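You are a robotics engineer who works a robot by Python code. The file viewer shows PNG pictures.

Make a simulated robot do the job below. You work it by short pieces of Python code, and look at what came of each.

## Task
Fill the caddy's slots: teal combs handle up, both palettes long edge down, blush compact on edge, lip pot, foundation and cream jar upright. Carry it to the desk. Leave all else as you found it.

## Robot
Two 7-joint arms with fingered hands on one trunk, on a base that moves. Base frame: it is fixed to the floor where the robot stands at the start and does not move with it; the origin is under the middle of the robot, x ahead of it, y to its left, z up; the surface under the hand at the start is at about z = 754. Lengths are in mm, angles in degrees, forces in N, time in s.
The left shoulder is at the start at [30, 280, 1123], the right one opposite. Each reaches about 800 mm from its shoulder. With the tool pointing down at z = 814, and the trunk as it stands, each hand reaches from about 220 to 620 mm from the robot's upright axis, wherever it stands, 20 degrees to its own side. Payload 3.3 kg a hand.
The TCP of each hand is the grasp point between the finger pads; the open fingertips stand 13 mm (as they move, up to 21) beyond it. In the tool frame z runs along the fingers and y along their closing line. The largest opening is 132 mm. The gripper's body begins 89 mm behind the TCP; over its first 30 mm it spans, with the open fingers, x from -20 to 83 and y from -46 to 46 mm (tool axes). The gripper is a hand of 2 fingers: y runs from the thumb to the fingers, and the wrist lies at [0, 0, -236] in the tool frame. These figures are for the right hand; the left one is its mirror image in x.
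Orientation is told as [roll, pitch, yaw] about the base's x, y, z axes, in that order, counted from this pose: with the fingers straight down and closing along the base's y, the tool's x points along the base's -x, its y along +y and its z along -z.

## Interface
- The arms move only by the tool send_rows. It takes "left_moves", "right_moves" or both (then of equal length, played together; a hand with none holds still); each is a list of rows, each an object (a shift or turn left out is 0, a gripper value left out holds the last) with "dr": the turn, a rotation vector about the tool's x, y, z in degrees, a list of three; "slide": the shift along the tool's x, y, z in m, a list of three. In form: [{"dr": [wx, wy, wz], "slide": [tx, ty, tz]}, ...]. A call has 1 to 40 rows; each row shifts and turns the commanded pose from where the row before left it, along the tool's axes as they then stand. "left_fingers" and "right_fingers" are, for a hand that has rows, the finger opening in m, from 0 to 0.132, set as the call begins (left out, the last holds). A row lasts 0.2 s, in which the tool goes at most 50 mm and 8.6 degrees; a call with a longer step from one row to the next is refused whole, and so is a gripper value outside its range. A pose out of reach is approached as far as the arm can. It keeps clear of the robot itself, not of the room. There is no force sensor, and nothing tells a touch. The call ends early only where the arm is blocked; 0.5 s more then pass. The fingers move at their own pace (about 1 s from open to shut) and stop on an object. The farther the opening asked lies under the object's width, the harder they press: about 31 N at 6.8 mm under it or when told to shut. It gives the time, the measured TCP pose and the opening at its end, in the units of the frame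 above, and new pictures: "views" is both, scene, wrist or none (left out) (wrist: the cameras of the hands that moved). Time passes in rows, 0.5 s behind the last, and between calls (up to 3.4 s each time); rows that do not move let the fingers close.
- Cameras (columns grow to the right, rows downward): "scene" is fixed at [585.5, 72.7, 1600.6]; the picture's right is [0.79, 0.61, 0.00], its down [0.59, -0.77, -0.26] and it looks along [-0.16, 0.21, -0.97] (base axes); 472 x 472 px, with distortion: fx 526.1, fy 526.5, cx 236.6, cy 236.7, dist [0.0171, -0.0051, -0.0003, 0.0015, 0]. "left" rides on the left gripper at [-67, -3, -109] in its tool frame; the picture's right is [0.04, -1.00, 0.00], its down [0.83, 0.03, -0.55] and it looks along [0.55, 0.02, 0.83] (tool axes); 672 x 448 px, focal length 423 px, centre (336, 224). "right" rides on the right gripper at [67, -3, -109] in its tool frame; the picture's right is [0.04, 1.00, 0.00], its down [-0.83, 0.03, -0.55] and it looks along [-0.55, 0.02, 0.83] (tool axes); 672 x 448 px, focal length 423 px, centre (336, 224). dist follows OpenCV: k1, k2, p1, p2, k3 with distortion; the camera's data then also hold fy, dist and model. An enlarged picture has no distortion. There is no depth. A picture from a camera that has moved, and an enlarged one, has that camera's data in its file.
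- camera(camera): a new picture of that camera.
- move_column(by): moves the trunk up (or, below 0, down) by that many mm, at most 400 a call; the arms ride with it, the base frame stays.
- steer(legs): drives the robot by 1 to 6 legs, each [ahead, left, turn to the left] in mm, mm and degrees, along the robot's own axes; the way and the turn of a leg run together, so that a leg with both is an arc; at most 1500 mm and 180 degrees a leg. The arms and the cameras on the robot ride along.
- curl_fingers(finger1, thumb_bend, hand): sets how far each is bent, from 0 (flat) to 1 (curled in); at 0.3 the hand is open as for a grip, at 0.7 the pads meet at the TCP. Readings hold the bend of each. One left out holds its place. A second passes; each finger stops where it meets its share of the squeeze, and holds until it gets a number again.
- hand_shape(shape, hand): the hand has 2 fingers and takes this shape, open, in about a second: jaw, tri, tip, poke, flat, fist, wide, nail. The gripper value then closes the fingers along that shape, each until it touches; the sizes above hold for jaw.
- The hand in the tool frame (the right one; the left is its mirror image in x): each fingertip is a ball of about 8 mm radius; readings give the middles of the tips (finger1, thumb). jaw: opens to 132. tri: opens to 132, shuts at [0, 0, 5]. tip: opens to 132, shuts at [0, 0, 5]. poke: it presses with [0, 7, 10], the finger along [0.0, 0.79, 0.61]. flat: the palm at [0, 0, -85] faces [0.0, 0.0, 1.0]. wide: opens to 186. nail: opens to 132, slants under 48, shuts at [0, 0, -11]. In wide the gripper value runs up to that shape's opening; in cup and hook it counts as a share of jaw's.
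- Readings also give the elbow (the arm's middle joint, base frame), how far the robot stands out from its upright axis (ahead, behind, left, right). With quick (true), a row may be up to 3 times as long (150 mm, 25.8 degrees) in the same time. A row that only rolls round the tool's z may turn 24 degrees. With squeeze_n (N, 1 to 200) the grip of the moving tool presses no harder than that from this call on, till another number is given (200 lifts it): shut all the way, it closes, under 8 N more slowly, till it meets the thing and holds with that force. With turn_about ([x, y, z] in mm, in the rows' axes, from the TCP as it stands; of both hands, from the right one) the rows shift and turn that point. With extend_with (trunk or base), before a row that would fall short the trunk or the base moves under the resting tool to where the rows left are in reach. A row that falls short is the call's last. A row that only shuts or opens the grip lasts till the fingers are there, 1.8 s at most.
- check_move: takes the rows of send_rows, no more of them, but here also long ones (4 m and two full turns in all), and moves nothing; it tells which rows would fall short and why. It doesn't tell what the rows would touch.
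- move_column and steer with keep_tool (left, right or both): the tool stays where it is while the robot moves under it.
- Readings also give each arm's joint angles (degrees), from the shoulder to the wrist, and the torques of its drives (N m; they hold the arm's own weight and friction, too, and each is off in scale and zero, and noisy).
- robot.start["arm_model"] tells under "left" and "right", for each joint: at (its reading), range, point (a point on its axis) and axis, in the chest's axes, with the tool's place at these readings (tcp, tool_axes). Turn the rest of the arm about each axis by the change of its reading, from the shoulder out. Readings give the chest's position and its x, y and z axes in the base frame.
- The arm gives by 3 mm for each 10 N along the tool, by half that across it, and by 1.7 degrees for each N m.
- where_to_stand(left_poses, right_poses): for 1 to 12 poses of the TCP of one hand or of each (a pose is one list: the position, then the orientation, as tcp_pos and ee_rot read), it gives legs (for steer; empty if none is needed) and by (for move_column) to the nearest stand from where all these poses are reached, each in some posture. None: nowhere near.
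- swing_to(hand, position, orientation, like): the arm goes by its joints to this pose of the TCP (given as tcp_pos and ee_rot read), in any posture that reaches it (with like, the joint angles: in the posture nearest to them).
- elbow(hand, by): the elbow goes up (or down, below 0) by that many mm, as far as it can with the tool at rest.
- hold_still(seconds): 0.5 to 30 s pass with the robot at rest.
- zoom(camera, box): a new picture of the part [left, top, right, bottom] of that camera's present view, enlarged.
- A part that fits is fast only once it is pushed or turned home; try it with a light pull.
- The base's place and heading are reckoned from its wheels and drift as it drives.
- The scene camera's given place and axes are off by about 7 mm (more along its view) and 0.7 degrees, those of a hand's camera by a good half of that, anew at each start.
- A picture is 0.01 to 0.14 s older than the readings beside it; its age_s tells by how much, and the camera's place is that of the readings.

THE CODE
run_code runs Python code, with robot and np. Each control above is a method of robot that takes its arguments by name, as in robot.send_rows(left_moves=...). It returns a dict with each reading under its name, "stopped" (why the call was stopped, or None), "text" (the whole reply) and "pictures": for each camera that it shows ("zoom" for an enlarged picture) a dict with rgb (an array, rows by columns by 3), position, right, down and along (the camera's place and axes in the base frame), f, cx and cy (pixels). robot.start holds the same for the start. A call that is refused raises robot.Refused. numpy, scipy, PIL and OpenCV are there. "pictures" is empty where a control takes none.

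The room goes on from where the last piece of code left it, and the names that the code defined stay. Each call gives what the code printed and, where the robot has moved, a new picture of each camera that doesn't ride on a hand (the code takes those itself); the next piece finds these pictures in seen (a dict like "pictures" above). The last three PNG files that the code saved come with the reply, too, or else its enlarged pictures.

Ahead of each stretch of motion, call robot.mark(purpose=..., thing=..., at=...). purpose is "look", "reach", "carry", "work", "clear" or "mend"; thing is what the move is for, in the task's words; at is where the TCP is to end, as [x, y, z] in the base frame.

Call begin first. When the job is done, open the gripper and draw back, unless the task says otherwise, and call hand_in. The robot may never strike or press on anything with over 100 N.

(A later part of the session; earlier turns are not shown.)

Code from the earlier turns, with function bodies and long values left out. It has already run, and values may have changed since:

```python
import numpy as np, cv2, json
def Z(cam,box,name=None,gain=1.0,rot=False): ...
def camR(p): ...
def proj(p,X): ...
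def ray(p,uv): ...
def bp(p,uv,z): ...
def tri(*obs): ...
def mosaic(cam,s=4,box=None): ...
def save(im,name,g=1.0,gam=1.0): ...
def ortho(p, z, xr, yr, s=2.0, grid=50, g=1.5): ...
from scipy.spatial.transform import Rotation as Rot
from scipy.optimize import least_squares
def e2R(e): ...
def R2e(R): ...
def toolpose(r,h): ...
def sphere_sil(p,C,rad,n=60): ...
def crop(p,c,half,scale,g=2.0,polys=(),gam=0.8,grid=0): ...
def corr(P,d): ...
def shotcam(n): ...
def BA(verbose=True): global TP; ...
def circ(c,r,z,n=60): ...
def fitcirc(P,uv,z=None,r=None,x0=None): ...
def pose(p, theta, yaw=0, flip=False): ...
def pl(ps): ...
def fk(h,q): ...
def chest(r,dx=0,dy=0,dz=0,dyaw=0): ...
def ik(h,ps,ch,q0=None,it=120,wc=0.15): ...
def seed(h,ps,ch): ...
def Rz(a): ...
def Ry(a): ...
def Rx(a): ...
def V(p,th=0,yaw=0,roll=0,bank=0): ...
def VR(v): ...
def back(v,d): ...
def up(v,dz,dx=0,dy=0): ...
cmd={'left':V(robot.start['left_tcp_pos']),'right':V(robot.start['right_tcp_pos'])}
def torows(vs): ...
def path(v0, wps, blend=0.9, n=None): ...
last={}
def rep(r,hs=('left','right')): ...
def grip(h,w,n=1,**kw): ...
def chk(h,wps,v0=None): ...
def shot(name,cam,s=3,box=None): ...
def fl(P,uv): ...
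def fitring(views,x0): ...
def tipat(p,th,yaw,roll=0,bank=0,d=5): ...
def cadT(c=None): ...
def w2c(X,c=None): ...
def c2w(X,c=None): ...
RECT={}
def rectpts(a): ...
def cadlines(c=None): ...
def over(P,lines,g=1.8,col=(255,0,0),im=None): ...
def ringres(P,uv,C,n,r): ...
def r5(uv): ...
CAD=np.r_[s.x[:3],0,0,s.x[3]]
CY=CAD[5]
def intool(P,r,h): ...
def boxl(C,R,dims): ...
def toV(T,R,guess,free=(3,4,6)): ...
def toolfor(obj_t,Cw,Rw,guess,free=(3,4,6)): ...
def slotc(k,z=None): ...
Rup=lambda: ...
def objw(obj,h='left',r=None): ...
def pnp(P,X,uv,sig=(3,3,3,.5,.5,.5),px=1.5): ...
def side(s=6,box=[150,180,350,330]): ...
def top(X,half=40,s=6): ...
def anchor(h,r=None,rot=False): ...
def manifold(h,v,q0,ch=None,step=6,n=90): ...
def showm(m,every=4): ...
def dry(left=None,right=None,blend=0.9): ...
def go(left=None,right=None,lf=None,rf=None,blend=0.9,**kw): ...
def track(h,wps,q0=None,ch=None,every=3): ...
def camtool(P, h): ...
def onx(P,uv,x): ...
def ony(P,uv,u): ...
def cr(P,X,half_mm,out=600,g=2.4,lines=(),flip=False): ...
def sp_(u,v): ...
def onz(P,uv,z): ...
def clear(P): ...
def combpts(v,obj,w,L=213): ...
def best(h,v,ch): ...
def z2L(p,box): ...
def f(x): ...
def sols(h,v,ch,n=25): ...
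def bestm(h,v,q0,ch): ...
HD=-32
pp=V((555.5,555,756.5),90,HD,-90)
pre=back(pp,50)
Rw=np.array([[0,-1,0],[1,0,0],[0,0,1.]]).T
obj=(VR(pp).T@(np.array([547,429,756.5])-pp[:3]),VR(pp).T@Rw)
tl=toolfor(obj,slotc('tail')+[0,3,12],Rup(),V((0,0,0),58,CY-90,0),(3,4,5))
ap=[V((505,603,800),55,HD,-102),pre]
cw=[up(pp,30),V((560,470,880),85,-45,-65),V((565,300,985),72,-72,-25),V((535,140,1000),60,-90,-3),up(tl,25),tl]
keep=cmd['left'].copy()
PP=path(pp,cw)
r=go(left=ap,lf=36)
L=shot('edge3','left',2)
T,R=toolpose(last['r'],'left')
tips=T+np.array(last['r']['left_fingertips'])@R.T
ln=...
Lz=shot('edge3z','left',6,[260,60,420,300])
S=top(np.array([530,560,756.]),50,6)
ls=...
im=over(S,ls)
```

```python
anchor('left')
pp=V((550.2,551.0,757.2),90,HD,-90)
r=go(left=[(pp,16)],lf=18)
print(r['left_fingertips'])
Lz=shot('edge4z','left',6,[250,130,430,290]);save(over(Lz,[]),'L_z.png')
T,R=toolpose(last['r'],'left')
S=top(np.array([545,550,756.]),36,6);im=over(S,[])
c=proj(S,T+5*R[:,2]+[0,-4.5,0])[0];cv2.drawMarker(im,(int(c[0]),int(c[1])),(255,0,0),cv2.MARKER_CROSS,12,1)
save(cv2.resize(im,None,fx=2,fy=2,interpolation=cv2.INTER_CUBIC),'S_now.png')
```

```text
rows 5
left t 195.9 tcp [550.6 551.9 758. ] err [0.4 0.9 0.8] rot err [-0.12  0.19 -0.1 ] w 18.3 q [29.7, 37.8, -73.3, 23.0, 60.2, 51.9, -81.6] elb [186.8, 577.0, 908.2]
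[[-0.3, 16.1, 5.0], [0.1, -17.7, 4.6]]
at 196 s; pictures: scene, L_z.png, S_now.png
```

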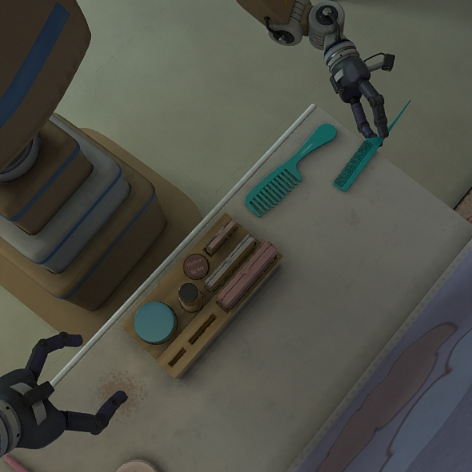

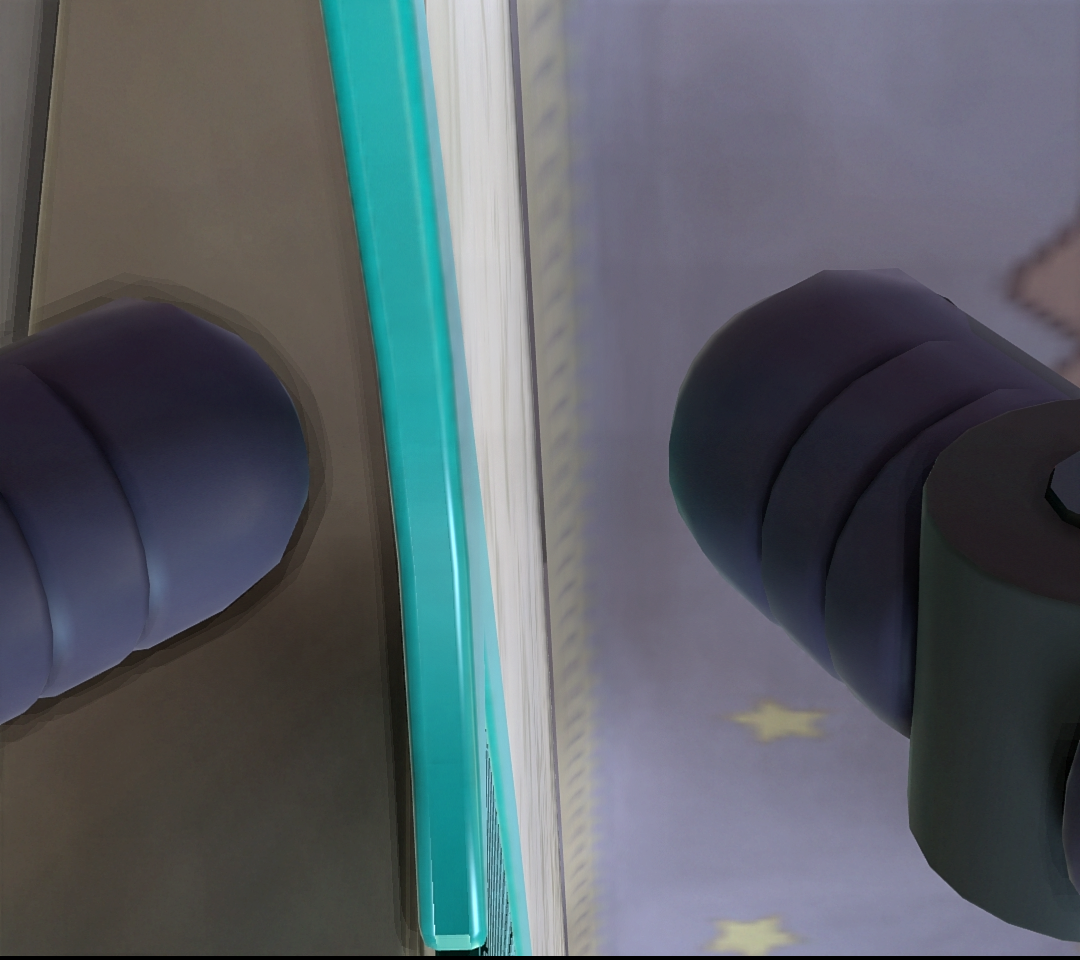

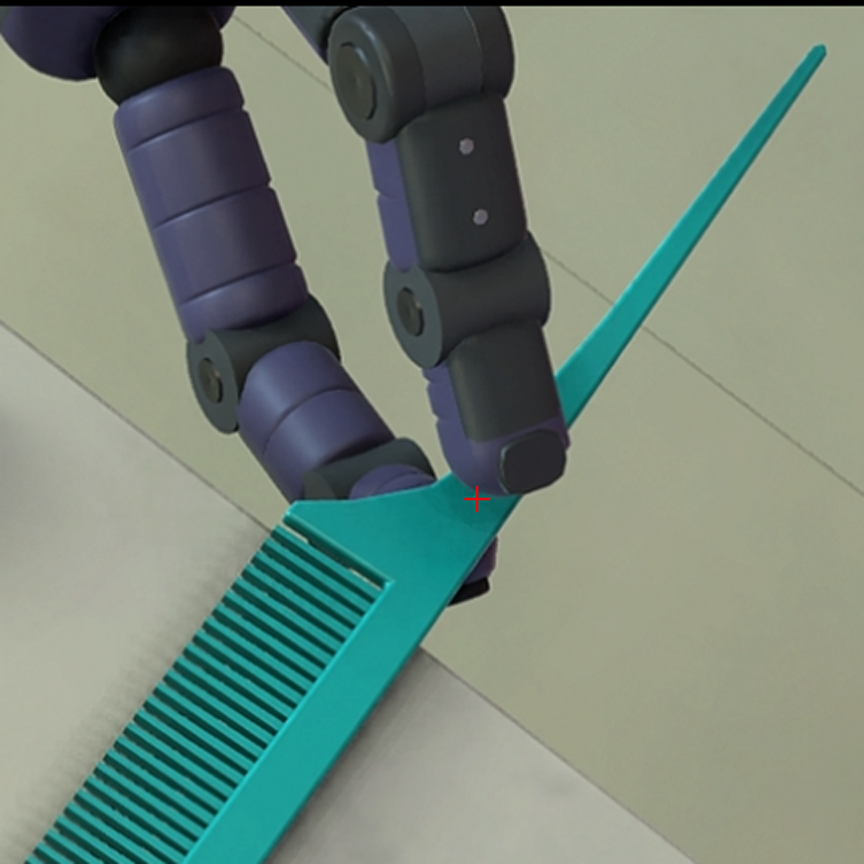

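```python
pp=up(pp,-2.6)
r=go(left=[(pp,3)],blend=0.4,lf=18)
r=grip('left',0,n=3,squeeze_n=22)
Lz=shot('edge5z','left',6,[250,130,430,330]);save(over(Lz,[]),'L_z.png')
S=top(np.array([545,530,756.]),66,6);save(over(S,[]),'S_now.png')
```

```text
rows 2
left t 196.5 tcp [551.1 551.9 757. ] err [0.9 0.9 2.4] rot err [-0.17  0.11 -0.1 ] w 18.3 q [29.4, 37.3, -71.5, 22.7, 58.8, 53.3, -83.1] elb [185.8, 572.9, 906.9]
left t 198.0 tcp [551.1 552.2 756.9] err [0.9 1.2 2.3] rot err [-0.12  0.19 -0.1 ] w 0.3 q [29.4, 37.3, -71.6, 22.7, 58.8, 53.2, -83.0] elb [185.8, 572.9, 906.9]
[[1.1, 6.7, 5.1], [-0.1, -7.1, 4.2]] [0.71, 0.7]
at 198 s; pictures: scene, L_z.png, S_now.png
```

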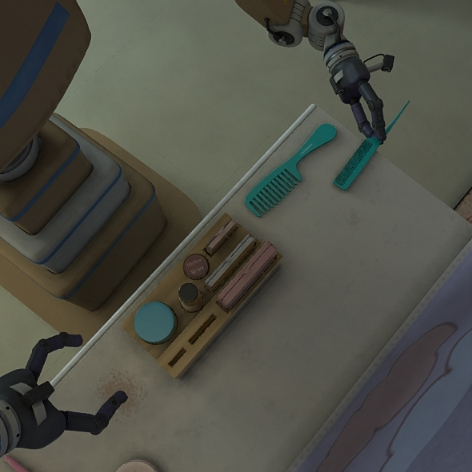

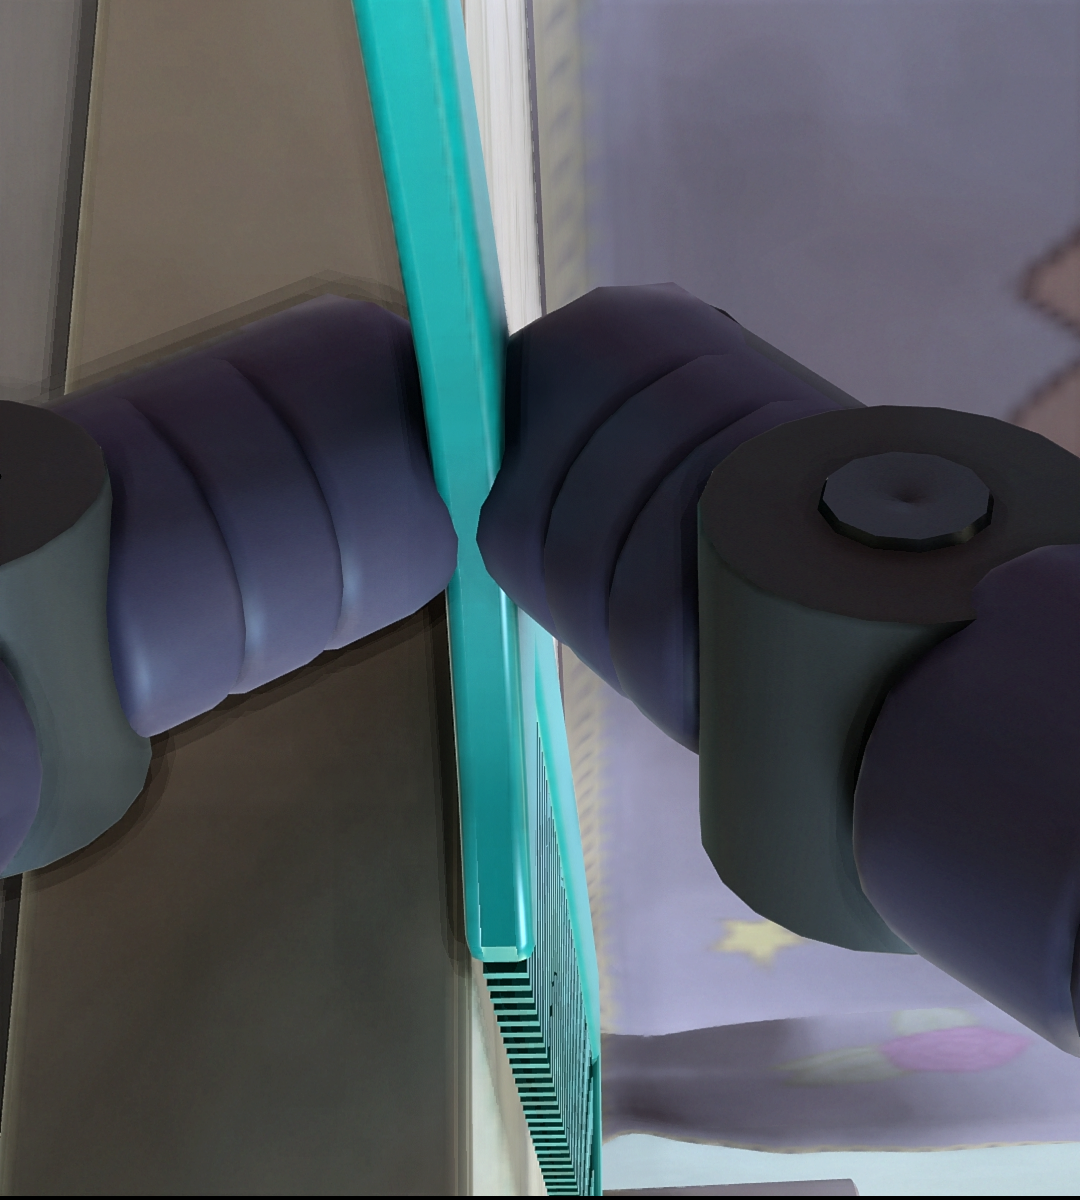

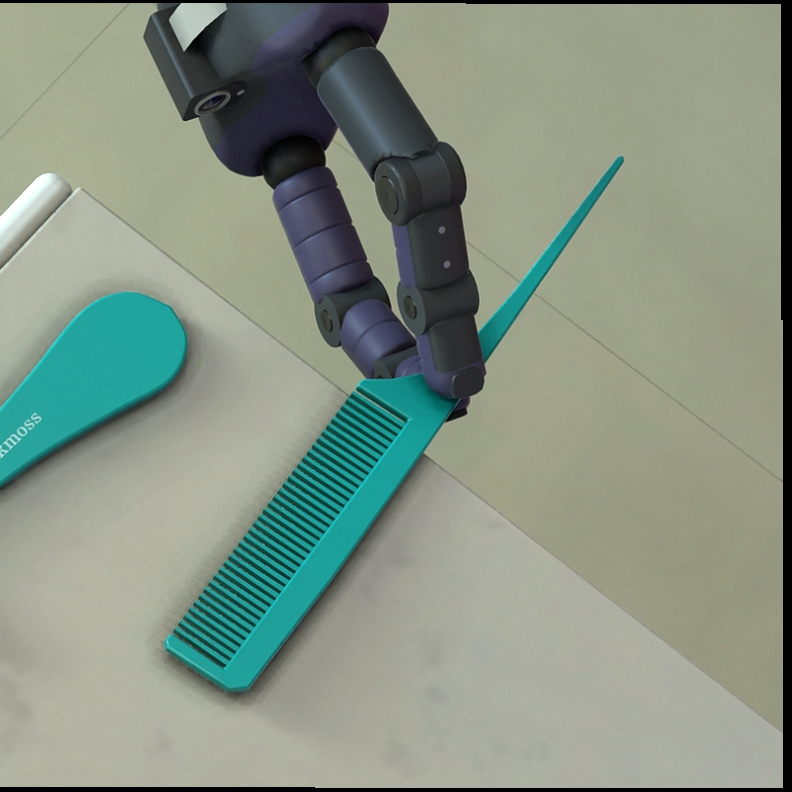

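```python
T,R=toolpose(last['r'],'left')
obj=(R.T@(np.array([547,429,759.])-T),R.T@Rw);print(obj[0])
tl=toolfor(obj,slotc('tail')+[0,3.5,12],Rup(),V((0,0,0),58,CY-90,0),(3,4,5));print(tl)
cw=[up(pp,32,0,-15),V((565,460,890),85,-45,-63),V((572,300,1005),72,-72,-25),V((545,130,1020),60,-90,-3),up(tl,30,4,8),up(tl,13)]
PP=path(cmd['left'],cw);cl=[clear(combpts(v,obj,27))[1] for v in PP];print(len(PP),cl);print([round(combpts(v,obj,27)[:,2].min()-754.7) for v in PP])
if min(cl)>=22:
    robot.mark(purpose='carry',thing='tail comb',at=list(tl[:3]))
    r=go(left=cw);print(r['left_fingertips'])
    L=shot('th1','left',2);save(over(L,[]),'L_now.png')
    Rr=shot('th1r','right',2);save(over(Rr,[])[::-1,::-1],'R_now.png')
```

```text
[106.55083615  -1.83627788  61.99199463]
[ 5.11381303e+02  4.02703273e+01  9.50188025e+02  5.78997057e+01
 -9.43805129e+01 -1.37270013e-01  0.00000000e+00]
22 [168, 164, 149, 133, 116, 102, 89, 77, 62, 47, 33, 25, 28, 28, 28, 28, 30, 31, 28, 37, 34, 25]
[2, 12, 33, 48, 59, 71, 81, 88, 95, 102, 110, 120, 130, 136, 136, 137, 138, 139, 129, 112, 94, 85]
rows 21
left t 203.4 tcp [515.   43.1 967.3] err [3.6 2.8 4.1] rot err [-0.28  0.27  0.11] w 0.4 q [108.2, 7.0, -125.9, 70.5, 5.8, 37.1, -170.4] elb [355.5, 432.0, 1187.4]
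[[1.1, 6.7, 5.1], [-0.1, -7.1, 4.2]]
at 203 s; pictures: scene, L_now.png, R_now.png
```

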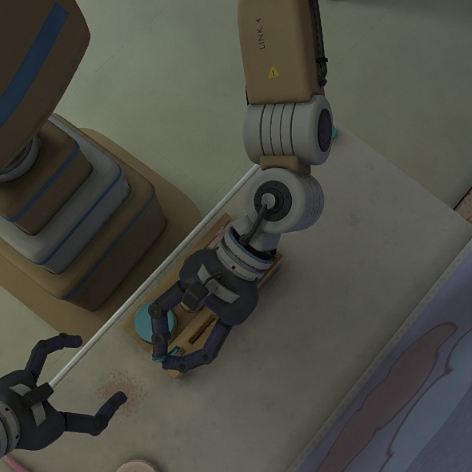

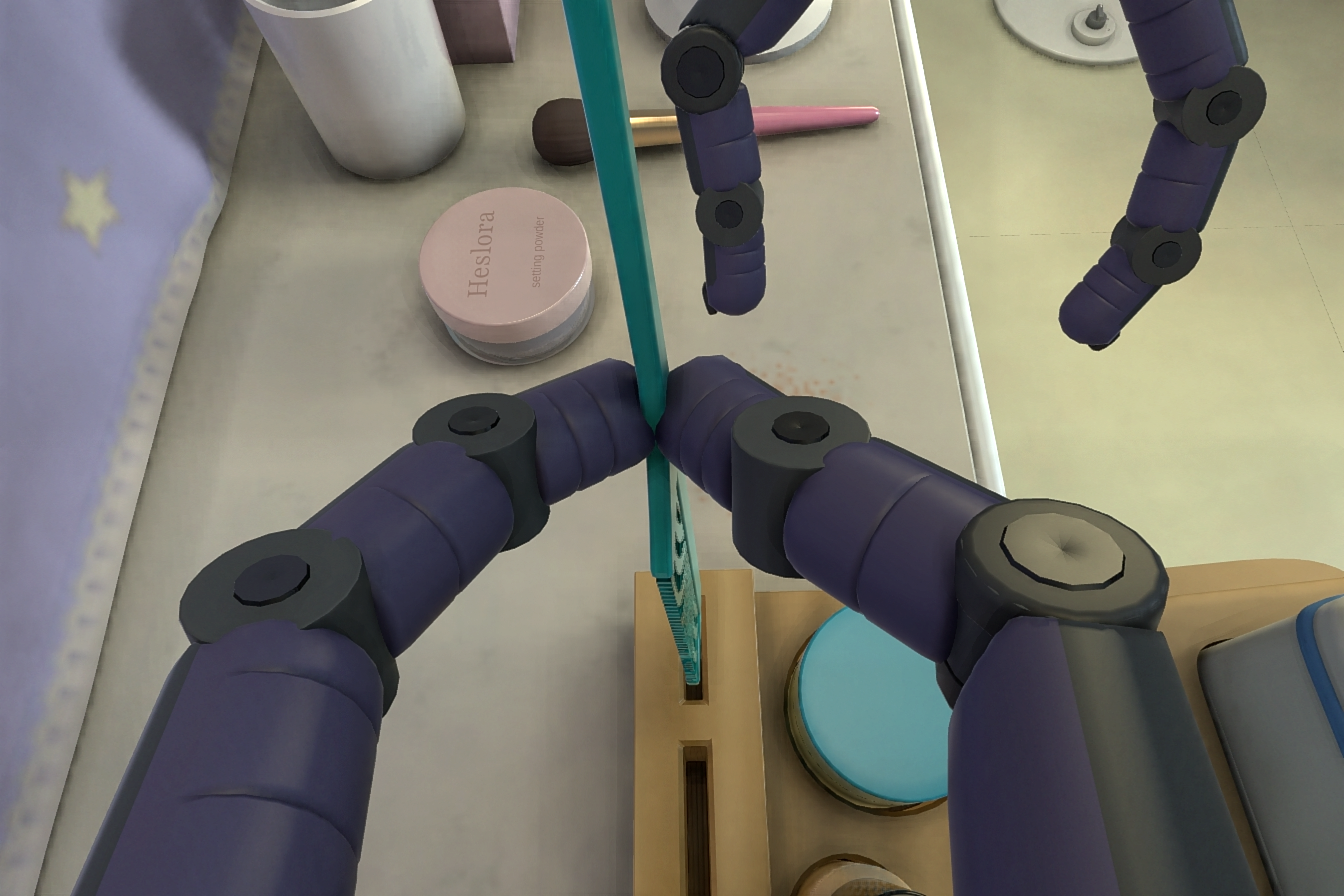

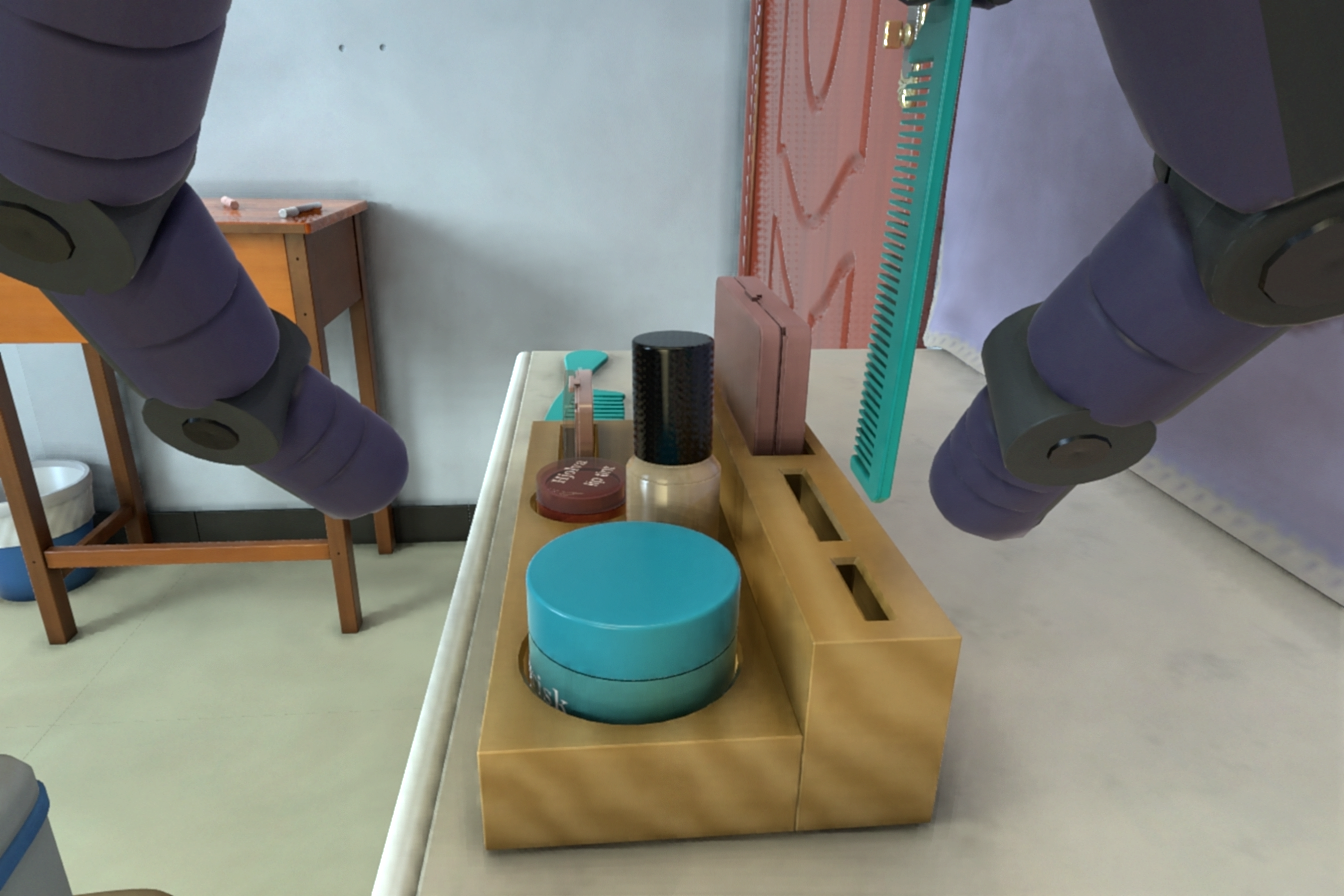

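```python
Lz=shot('th1z','left',6,[290,260,410,420]);save(over(Lz,[]),'L_z.png')
Rz_=shot('th1rz','right',6,[180,100,300,250]);
im=over(Rz_,[]);save(im,'R_z.png');print(im.shape)
print(RECT)
```

```text
(900, 720, 3)
{'big': array([ 89.35552074, 114.13629707, 120.95400549, 238.92115353,
        60.3       ]), 'wide': array([ 96.84189292, 106.87383354,  51.35210933, 108.12285044,
        60.3       ]), 'tail': array([ 97.22993604, 106.15742168,   8.40944061,  41.80293556,
        60.3       ]), 'small': array([ 55.44880594,  73.71039005, 129.86171895, 237.70508055,
        32.2       ]), 'blush': array([ 14.0721694 ,  33.13128739, 171.8726287 , 237.79377664,
        32.2       ]), 'high': array([8.21794482e+01, 1.19408304e+02, 2.08875651e-01, 2.43659281e+02,
       6.03000000e+01])}
at 203 s; pictures: L_z.png, R_z.png
```

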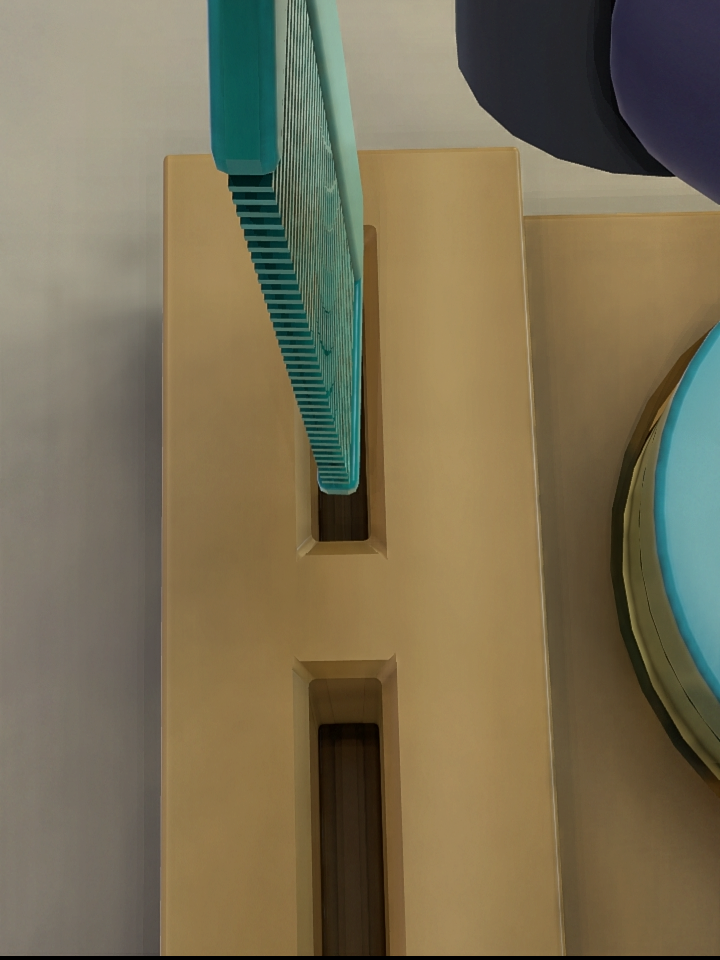

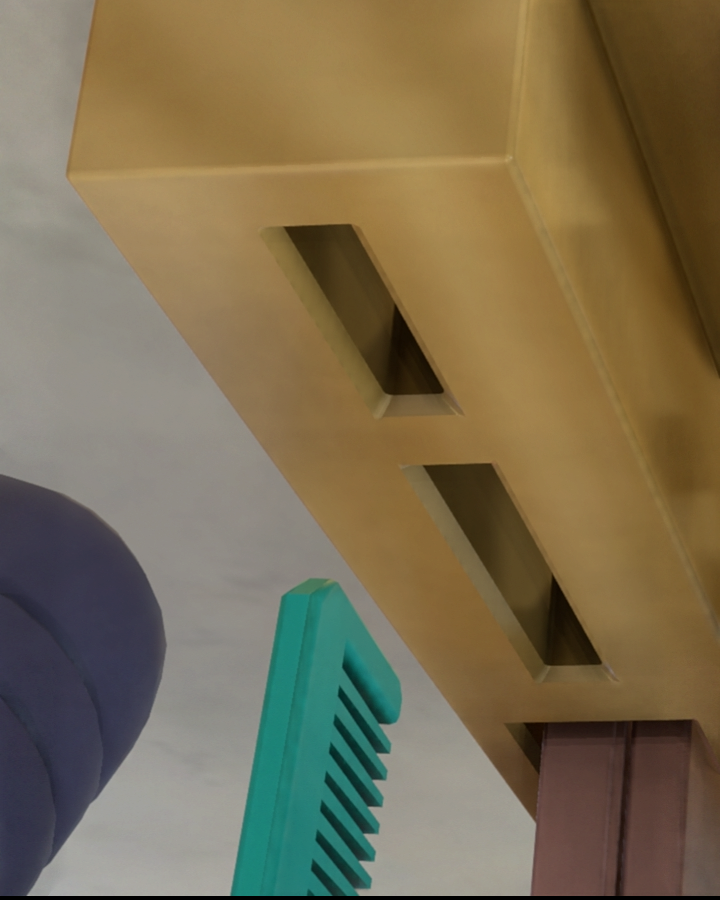

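```python
Z=60.3
XL=c2w(np.array([[119.4,0.2,Z],[82.2,0.2,Z],[97.2,8.4,Z],[106.2,41.8,Z],[97.2,41.8,Z],[106.9,51.35,Z],[96.8,51.35,Z]]))
uL=np.array([[164,156],[519,148],[376,225],[297,559],[387,558],[293,657],[398,654.]])
PL,dl,el=pnp(Lz,XL,uL,sig=(5,5,5,.25,.25,.25));print(dl,el,(PL['position']-Lz['position']).round(1))
XR=c2w(np.array([[119.4,0.2,Z],[82.2,0.2,Z],[106.2,8.4,Z],[97.2,8.4,Z],[106.2,41.8,Z],[97.2,41.8,Z],[106.9,51.35,Z],[96.8,51.35,Z],[106.9,108.1,Z],[96.8,108.1,Z]]))
uR=np.array([[68,177],[511,160],[259,228],[357,224],[373,418],[465,415],[399,465],[497,463],[533,683],[621,682.]])
PR,dr_,er=pnp(Rz_,XR,uR,sig=(5,5,5,.25,.25,.25));print(dr_,er,(PR['position']-Rz_['position']).round(1))
T,R=toolpose(last['r'],'left');dW=PL['position']-Lz['position']
# comb frame in caddy axes: a = up along the comb, b = towards the teeth (+u), c = +v
def cw_(x,p): # p rows: (c,b,a)
    return c2w(p@Rot.from_rotvec(np.radians(x[3:])).as_matrix().T+x[:3])
mL=np.array([[0,13.3,100.3],[0,12.8,0.3],[-1.6,-13.3,2.5]]);oL=np.array([[246,170],[339,492],[361,279.]])
mR=np.array([[0,-9.4,0],[0,-13.3,2.5],[-1.6,12.3,0.3]]);oR=np.array([[317,579],[298,593],[400,685.]])
pin=T+dW+R@np.array([0,-0.2,4.7])
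def f(x): return np.r_[(proj(PL,cw_(x,mL))-oL).ravel()/3,(proj(PR,cw_(x,mR))-oR).ravel()/3,(cw_(x,np.array([[0,-7.5,120.5]]))[0]-pin)/[1,2,2]]
s=least_squares(f,[101.7,25,88,0,0,0.],loss='soft_l1');print(s.x.round(1),s.fun.round(1));xs=s.x
print(w2c(pin))
```

```text
[ 0.25 -3.29  2.54  0.05 -0.01 -0.06] [ 1.1 -0.1 -4.2 -1.3  0.3  1.1  0.8 -1.4  1.2 -2.5 -0.2  1.7 -2.1  2.4] [-0.6 -4.  -1. ]
[-0.04 -2.91 -2.1  -0.11  0.12 -0.05] [-0.2  0.7 -1.2  0.4 -1.6 -0.8  3.6 -0.6  3.1  0.2  1.8  0.6 -1.  -0.5
 -0.7 -1.2  2.4  0.7 -3.7  0.2] [-0.5 -3.  -1.9]
[101.3  27.6  89.    1.    2.5  -2.4] [ -0.    0.2  -0.1   0.7  -0.8 -25.3   0.2   0.3   0.5  -2.3  -0.    0.9
  -0.3  -0.9   0. ]
[106.40661688  19.56057985 209.1800663 ]
at 203 s; pictures: none, as the robot has not moved
```

```python
def corrected(xs,dW,tgt,h='left'):
    T,R=toolpose(last['r'],h);Rc=Rz(CAD[5]);dR=Rc@Rot.from_rotvec(np.radians(xs[3:])).as_matrix().T@Rc.T
    e=c2w(xs[:3])-dW;Tn=c2w(np.array(tgt,float))-dW+dR@(T-e)
    g=cmd[h].copy();g[6]=0;return toV(Tn,dR@R,g,(3,4,5))
anchor('left',rot=True);print(cmd['left'])
h1=corrected(xs,dW,[101.7,25.1,66]);print(h1)
print(dry(left=[(h1,8),(up(h1,-58),12)]))
r=go(left=[(h1,8)])
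Lz=shot('th2z','left',6,[290,260,410,420]);save(over(Lz,[]),'L_z.png')
Rz_=shot('th2rz','right',6,[180,100,300,250]);save(over(Rz_,[]),'R_z.png')
```

```text
[ 5.15000000e+02  4.31000000e+01  9.67300000e+02  5.82026512e+01
 -9.44236176e+01 -4.33999289e-01  0.00000000e+00]
[510.07210221  43.33817011 944.47608128  59.31683765 -90.49165407
   2.47301388   0.        ]
True
rows 5
left t 205.0 tcp [509.6  41.8 944. ] err [-0.5 -1.5 -0.5] rot err [ 0.23  0.06 -0.31] w 0.6 q [108.0, 7.6, -129.7, 76.1, 10.0, 28.7, -171.4] elb [355.9, 433.3, 1184.4]
at 205 s; pictures: scene, L_z.png, R_z.png
```

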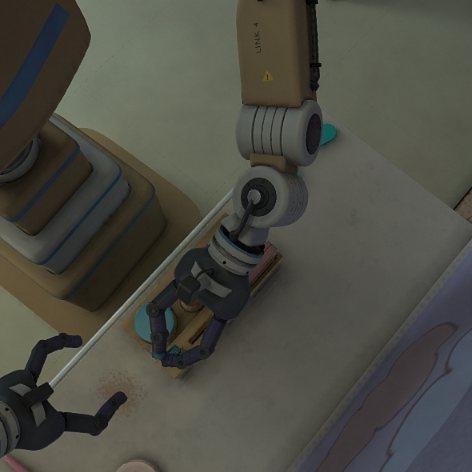

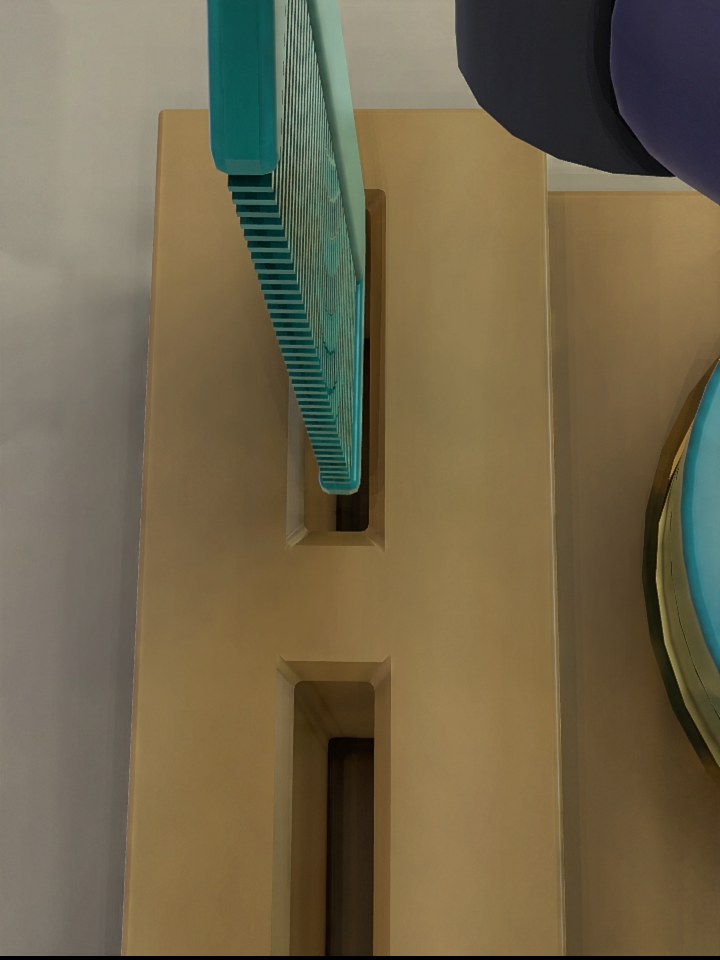

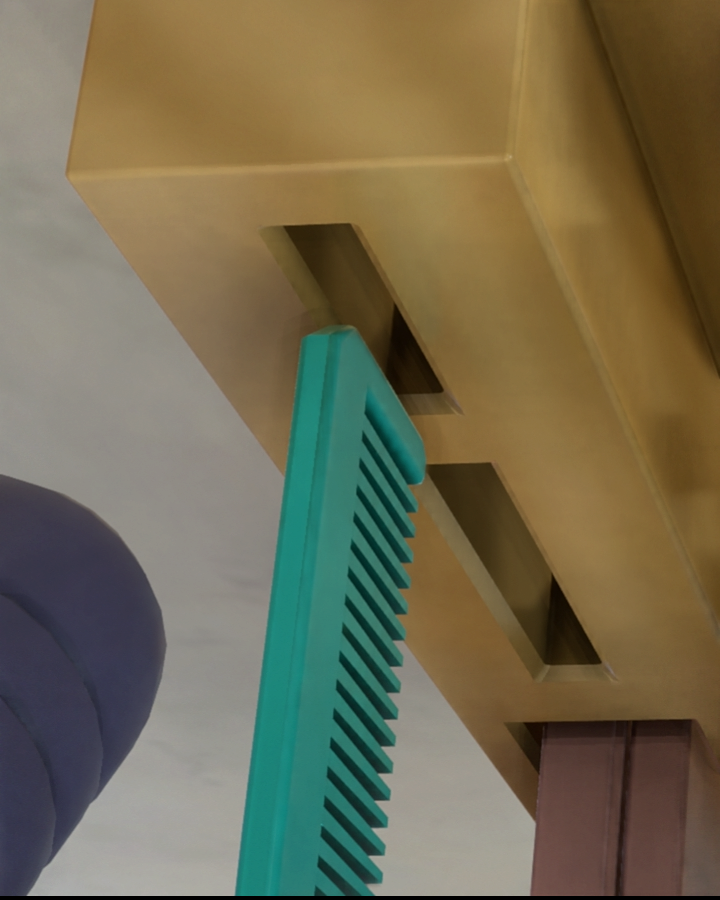

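```python
uL=np.array([[159,109],[545,108],[386,188],[285,548],[385,552],[277,657],[393,655.]])
PL,dl,el=pnp(Lz,XL,uL,sig=(5,5,5,.25,.25,.25));print(dl,el,(PL['position']-Lz['position']).round(1))
PR,dr_,er=pnp(Rz_,XR,uR+[0,-0.7],sig=(5,5,5,.25,.25,.25))
T,R=toolpose(last['r'],'left');dW=PL['position']-Lz['position']
mL=np.array([[0,13.3,100.3],[0,12.8,0.3],[-1.6,-4.8,3.7]]);oL=np.array([[246,170],[340,492],[362,279.]])
oR=np.array([[339,324],[319,336],[424,445.]])
pin=T+dW+R@np.array([0,-0.2,4.7])
s=least_squares(f,[101.7,25,66,0,0,0.],loss='soft_l1');print(s.x.round(1),s.fun.round(1));xs=s.x;print(w2c(pin))
```

```text
[ 1.12 -1.39  2.25  0.04 -0.01 -0.08] [ 0.8 -0.4 -4.1 -1.   0.2  1.3  1.6 -0.7  1.  -3.8 -0.1  0.9 -2.6  4.2] [-1.1 -2.2 -1.5]
[ 1.009e+02  2.460e+01  6.610e+01 -4.000e-01  1.000e-01 -8.000e-01] [ 0.   0.1  0.2 -1.8 -0.5  1.  -0.3  0.7  0.6 -2.6  0.   0.5  0.1 -0.8
  0.6]
[100.70947321  19.60265742 185.38148655]
at 205 s; pictures: none, as the robot has not moved
```

```python
d=Rz(CAD[5])@np.array([0.8,0.5,0])
h2=up(h1,-2,d[0],d[1]);h3=up(h2,-22)
r=go(left=[(h2,3),(h3,8)],blend=0.5)
Lz=shot('th3z','left',6,[290,260,410,420]);save(over(Lz,[]),'L_z.png')
Rz_=shot('th3rz','right',6,[180,100,300,250]);save(over(Rz_,[]),'R_z.png')
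```

```text
rows 5
left t 206.4 tcp [509.4  42.  918.8] err [-1.5 -1.8 -1.7] rot err [ 0.23  0.06 -0.31] w 0.5 q [104.8, 6.9, -130.7, 74.5, 10.9, 28.1, -173.3] elb [356.1, 429.3, 1169.3]
at 206 s; pictures: scene, L_z.png, R_z.png
```

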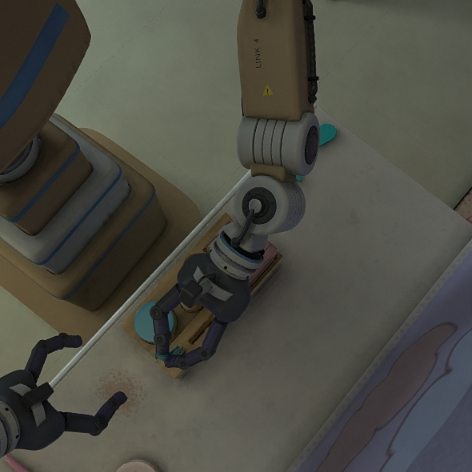

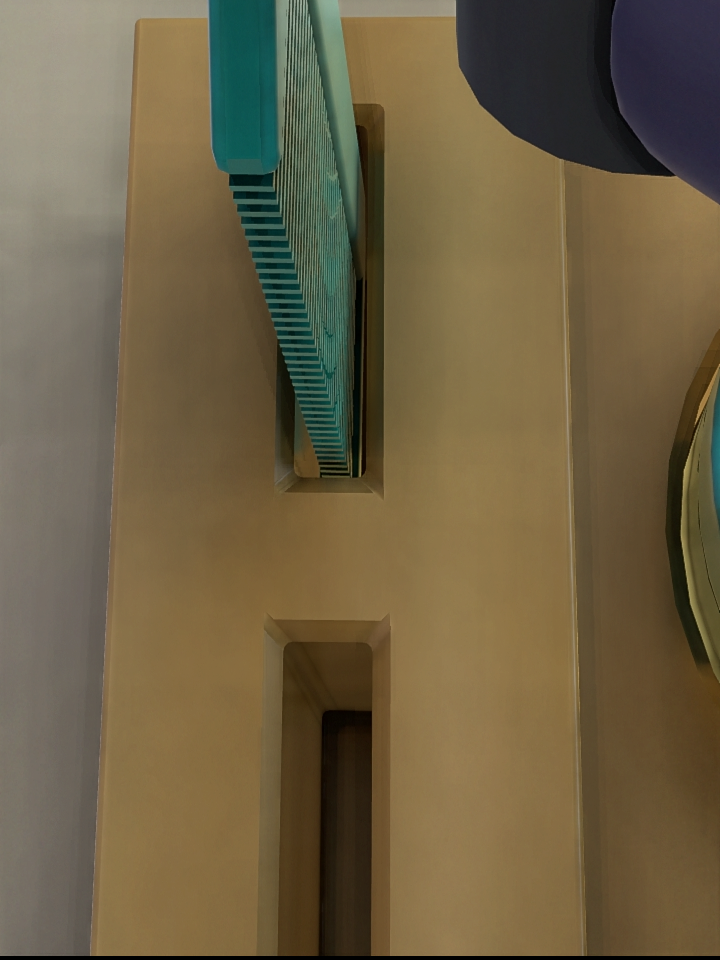

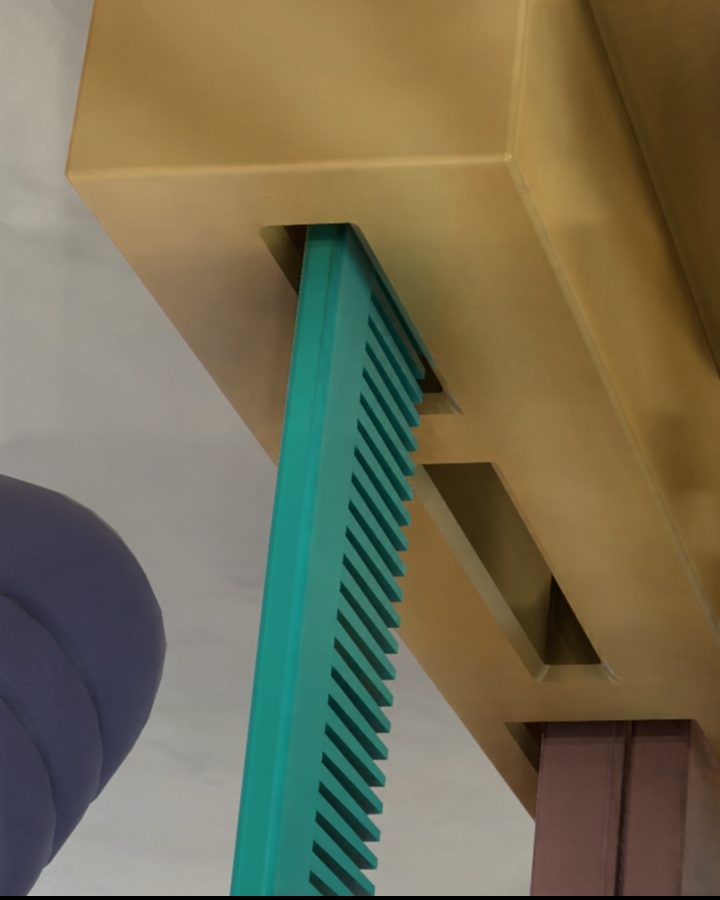

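```python
d=Rz(CAD[5])@np.array([0.9,0.2,0])
h4=up(h3,-33,d[0],d[1])
r=go(left=[(h4,9)],blend=0.6)
Lz=shot('th4z','left',6,[290,200,410,360]);save(over(Lz,[]),'L_z.png')
Rr=shot('th4r','right',2);save(over(Rr,[])[::-1,::-1],'R_now.png')
```

```text
rows 5
left t 207.7 tcp [509.4  44.5 886.4] err [-2.4  0.6 -1.1] rot err [-0.08 -0.12  0.04] w 0.5 q [101.2, 5.4, -134.7, 72.3, 15.6, 26.3, -173.8] elb [360.0, 426.4, 1148.6]
at 208 s; pictures: scene, L_z.png, R_now.png
```

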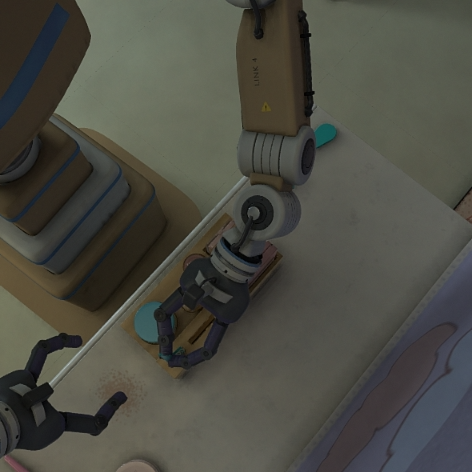

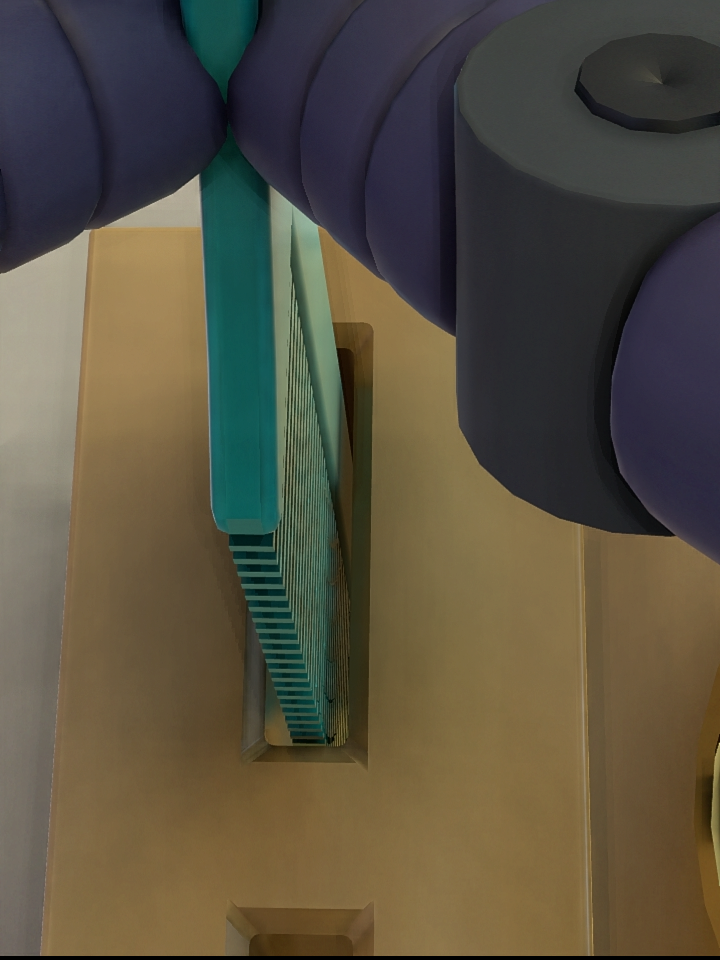

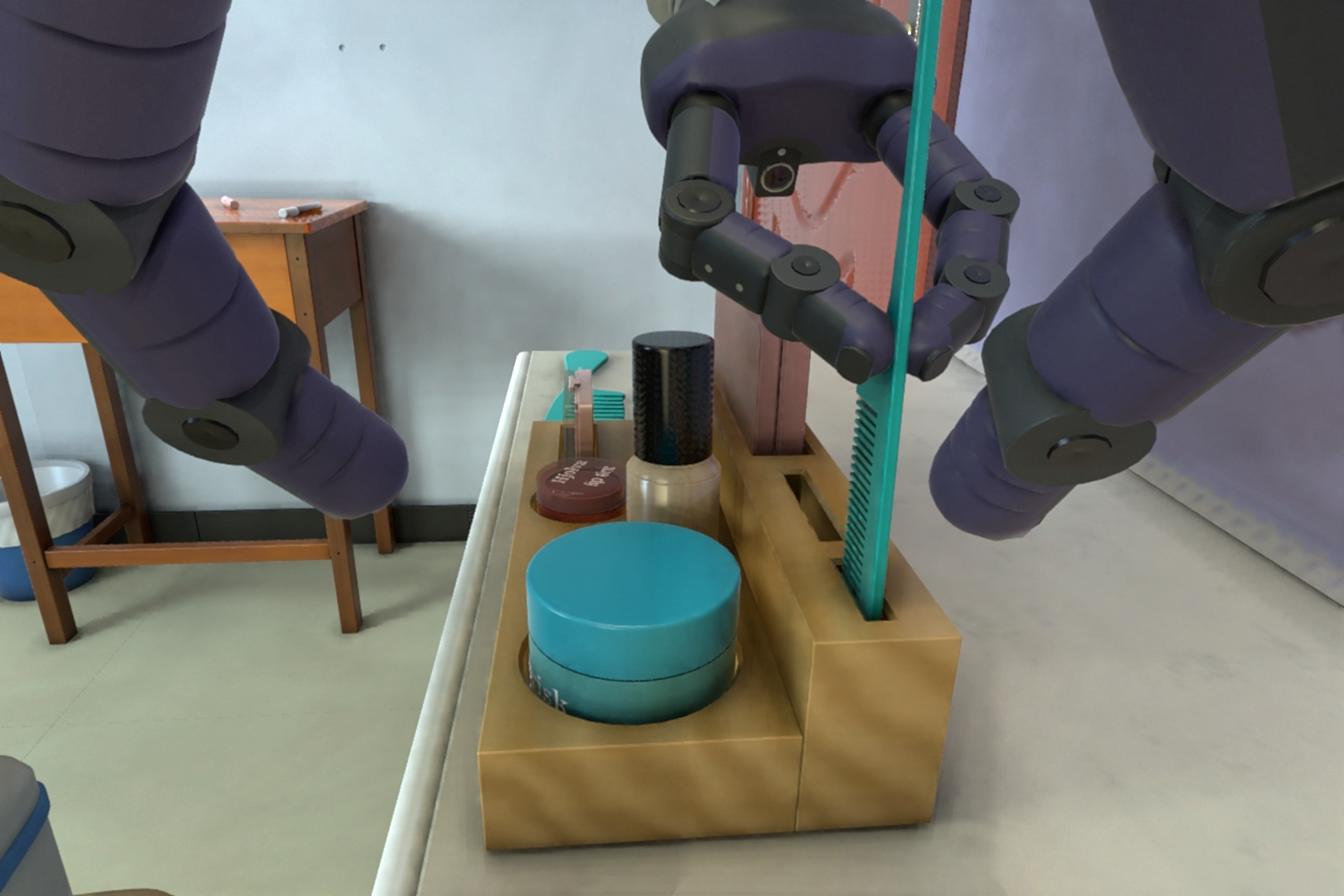

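```python
Le=shotcam('edge1')
im=ortho(Le,758.8,(410,510),(290,530),s=5,grid=20,g=1.6);save(im,'ortho.png')
w0=tipat((457.7,428.5,764),45,-97) if False else None
zt=VR(V((0,0,0),45,-97))[:,2]
w0=V(np.array([457.7,429.5,764.0])-5*zt,45,-97);w1=up(w0,0,9,84);print(w0)
rt=[back(h4,35),V((492,205,930),55,-92),V((464,370,875),47,-96),up(w0,45),up(w0,16)]
HD=-35
wp_=V((471,566,757),90,HD,-90);wpre=back(wp_,55)
tr=[up(w1,45,-8,20),V((428,590,805),70,-55,-55),wpre]
print(dry(left=rt+[w0,w1]),dry(left=rt+[w0,w1]+tr+[wp_]))
q=track('left',rt+[w0,w1]+tr+[wp_],every=3)
```

```text
[458.1308732  433.00918057 767.53553391  45.         -97.
   0.           0.        ]
16 left hand would fall short: row 5, 6, 7, 8, 9, 10, 11, 12, 13, 14, 15, 16 (row 5: joint 3, 7 at its end (1 is at the shoulder); short by 41.0 mm and 1.0 degrees; another posture of the arm reaches the last pose; with extend_with the robot looks for a place from which the rows are in reach)
left fingertips at the last pose, as now bent (base frame): [[473.0, 511.0, 763.0], [459.0, 514.0, 763.0]]
36 left hand would fall short: row 4, 5, 6, 7, 8, 9, 10, 11, 12, 13, 14, 15 (row 4: joint 3, 7 at its end (1 is at the shoulder); short by 7.0 mm and 0.0 degrees; another posture of the arm reaches the last pose; with extend_with the robot looks for a place from which the rows are in reach)
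left fingertips at the last pose, as now bent (base frame): [[474.0, 562.0, 749.0], [473.0, 562.0, 763.0]]
False False
0 [512.  44. 887.  59. -90.   2.   0.] [ 101.    5. -136.   70.   18.   28. -172.] 0.0 [ 360.  417. 1147.]
3 [505. 123. 915.  58. -91.   2.   0.] [ 110.   15. -144.   82.   22.   31. -172.] 0.0 [ 347.  472. 1191.]
4 [498. 163. 922.  56. -92.   1.   0.] [ 114.   19. -147.   85.   23.   34. -172.] 4.6 [ 337.  496. 1206.]
5 [492. 203. 925.  55. -92.   0.   0.] [ 115.   24. -147.   85.   20.   41. -172.] 19.0 [ 328.  518. 1210.]
6 [486. 241. 918.  53. -93.   0.   0.] [ 113.   27. -147.   79.   21.   51. -172.] 37.4 [ 325.  533. 1197.]
7 [479. 280. 905.  51. -94.   0.   0.] [ 107.   30. -147.   69.   27.   62. -172.] 52.9 [ 327.  544. 1166.]
8 [473. 318. 892.  50. -95.   0.   0.] [ 101.   32. -147.   60.   35.   71. -172.] 61.0 [ 323.  556. 1139.]
9 [467. 356. 878.  48. -96.   0.   0.] [  96.   35. -147.   53.   41.   77. -172.] 63.2 [ 316.  567. 1118.]
10 [462. 389. 856.  46. -96.   0.   0.] [  84.   32. -147.   29.   84.   82. -135.] 41.2 [ 315.  555. 1063.]
11 [460. 417. 827.  46. -97.   0.   0.] [  79.   34. -147.   26.   84.   82. -139.] 30.8 [ 305.  563. 1044.]
12 [458. 433. 793.  45. -97.   0.   0.] [  73.   34. -147.   20.   84.   80. -142.] 19.6 [ 296.  563. 1021.]
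13 [460. 453. 771.  45. -97.   0.   0.] [  70.   35. -147.   16.   84.   78. -145.] 5.6 [ 287.  566. 1007.]
15 [464. 520. 784.  45. -97.  -0.   0.] [  73.   42. -139.   22.   62.   89. -168.] 0.0 [ 274.  597. 1031.]
18 [453. 547. 811.  50. -89. -10.   0.] [  75.   51. -136.   28.   65.   87. -153.] 0.0 [ 251.  627. 1046.]
21 [445. 560. 809.  56. -78. -24.   0.] [  71.   57. -135.   35.   67.   78. -136.] 0.0 [ 222.  648. 1045.]
24 [437. 574. 807.  62. -68. -38.   0.] [  68.   64. -136.   44.   69.   65. -123.] 0.0 [ 191.  666. 1048.]
27 [429. 588. 805.  69. -57. -53.   0.] [  61.   71. -129.   54.   65.   56. -116.] 0.0 [ 158.  681. 1050.]
30 [427. 593. 786.  78. -47. -69.   0.] [ 28.  66. -93.  49.  68.  54. -99.] 0.0 [128. 669. 998.]
33 [427. 596. 763.  88. -37. -86.   0.] [  9.  52. -60.  39.  67.  61. -85.] 0.0 [104. 629. 932.]
36 [471. 566. 757.  90. -35. -90.   0.] [ 16.  49. -67.  40.  63.  53. -87.] 0.0 [127. 616. 924.]
at 208 s; pictures: scene, ortho.png
```

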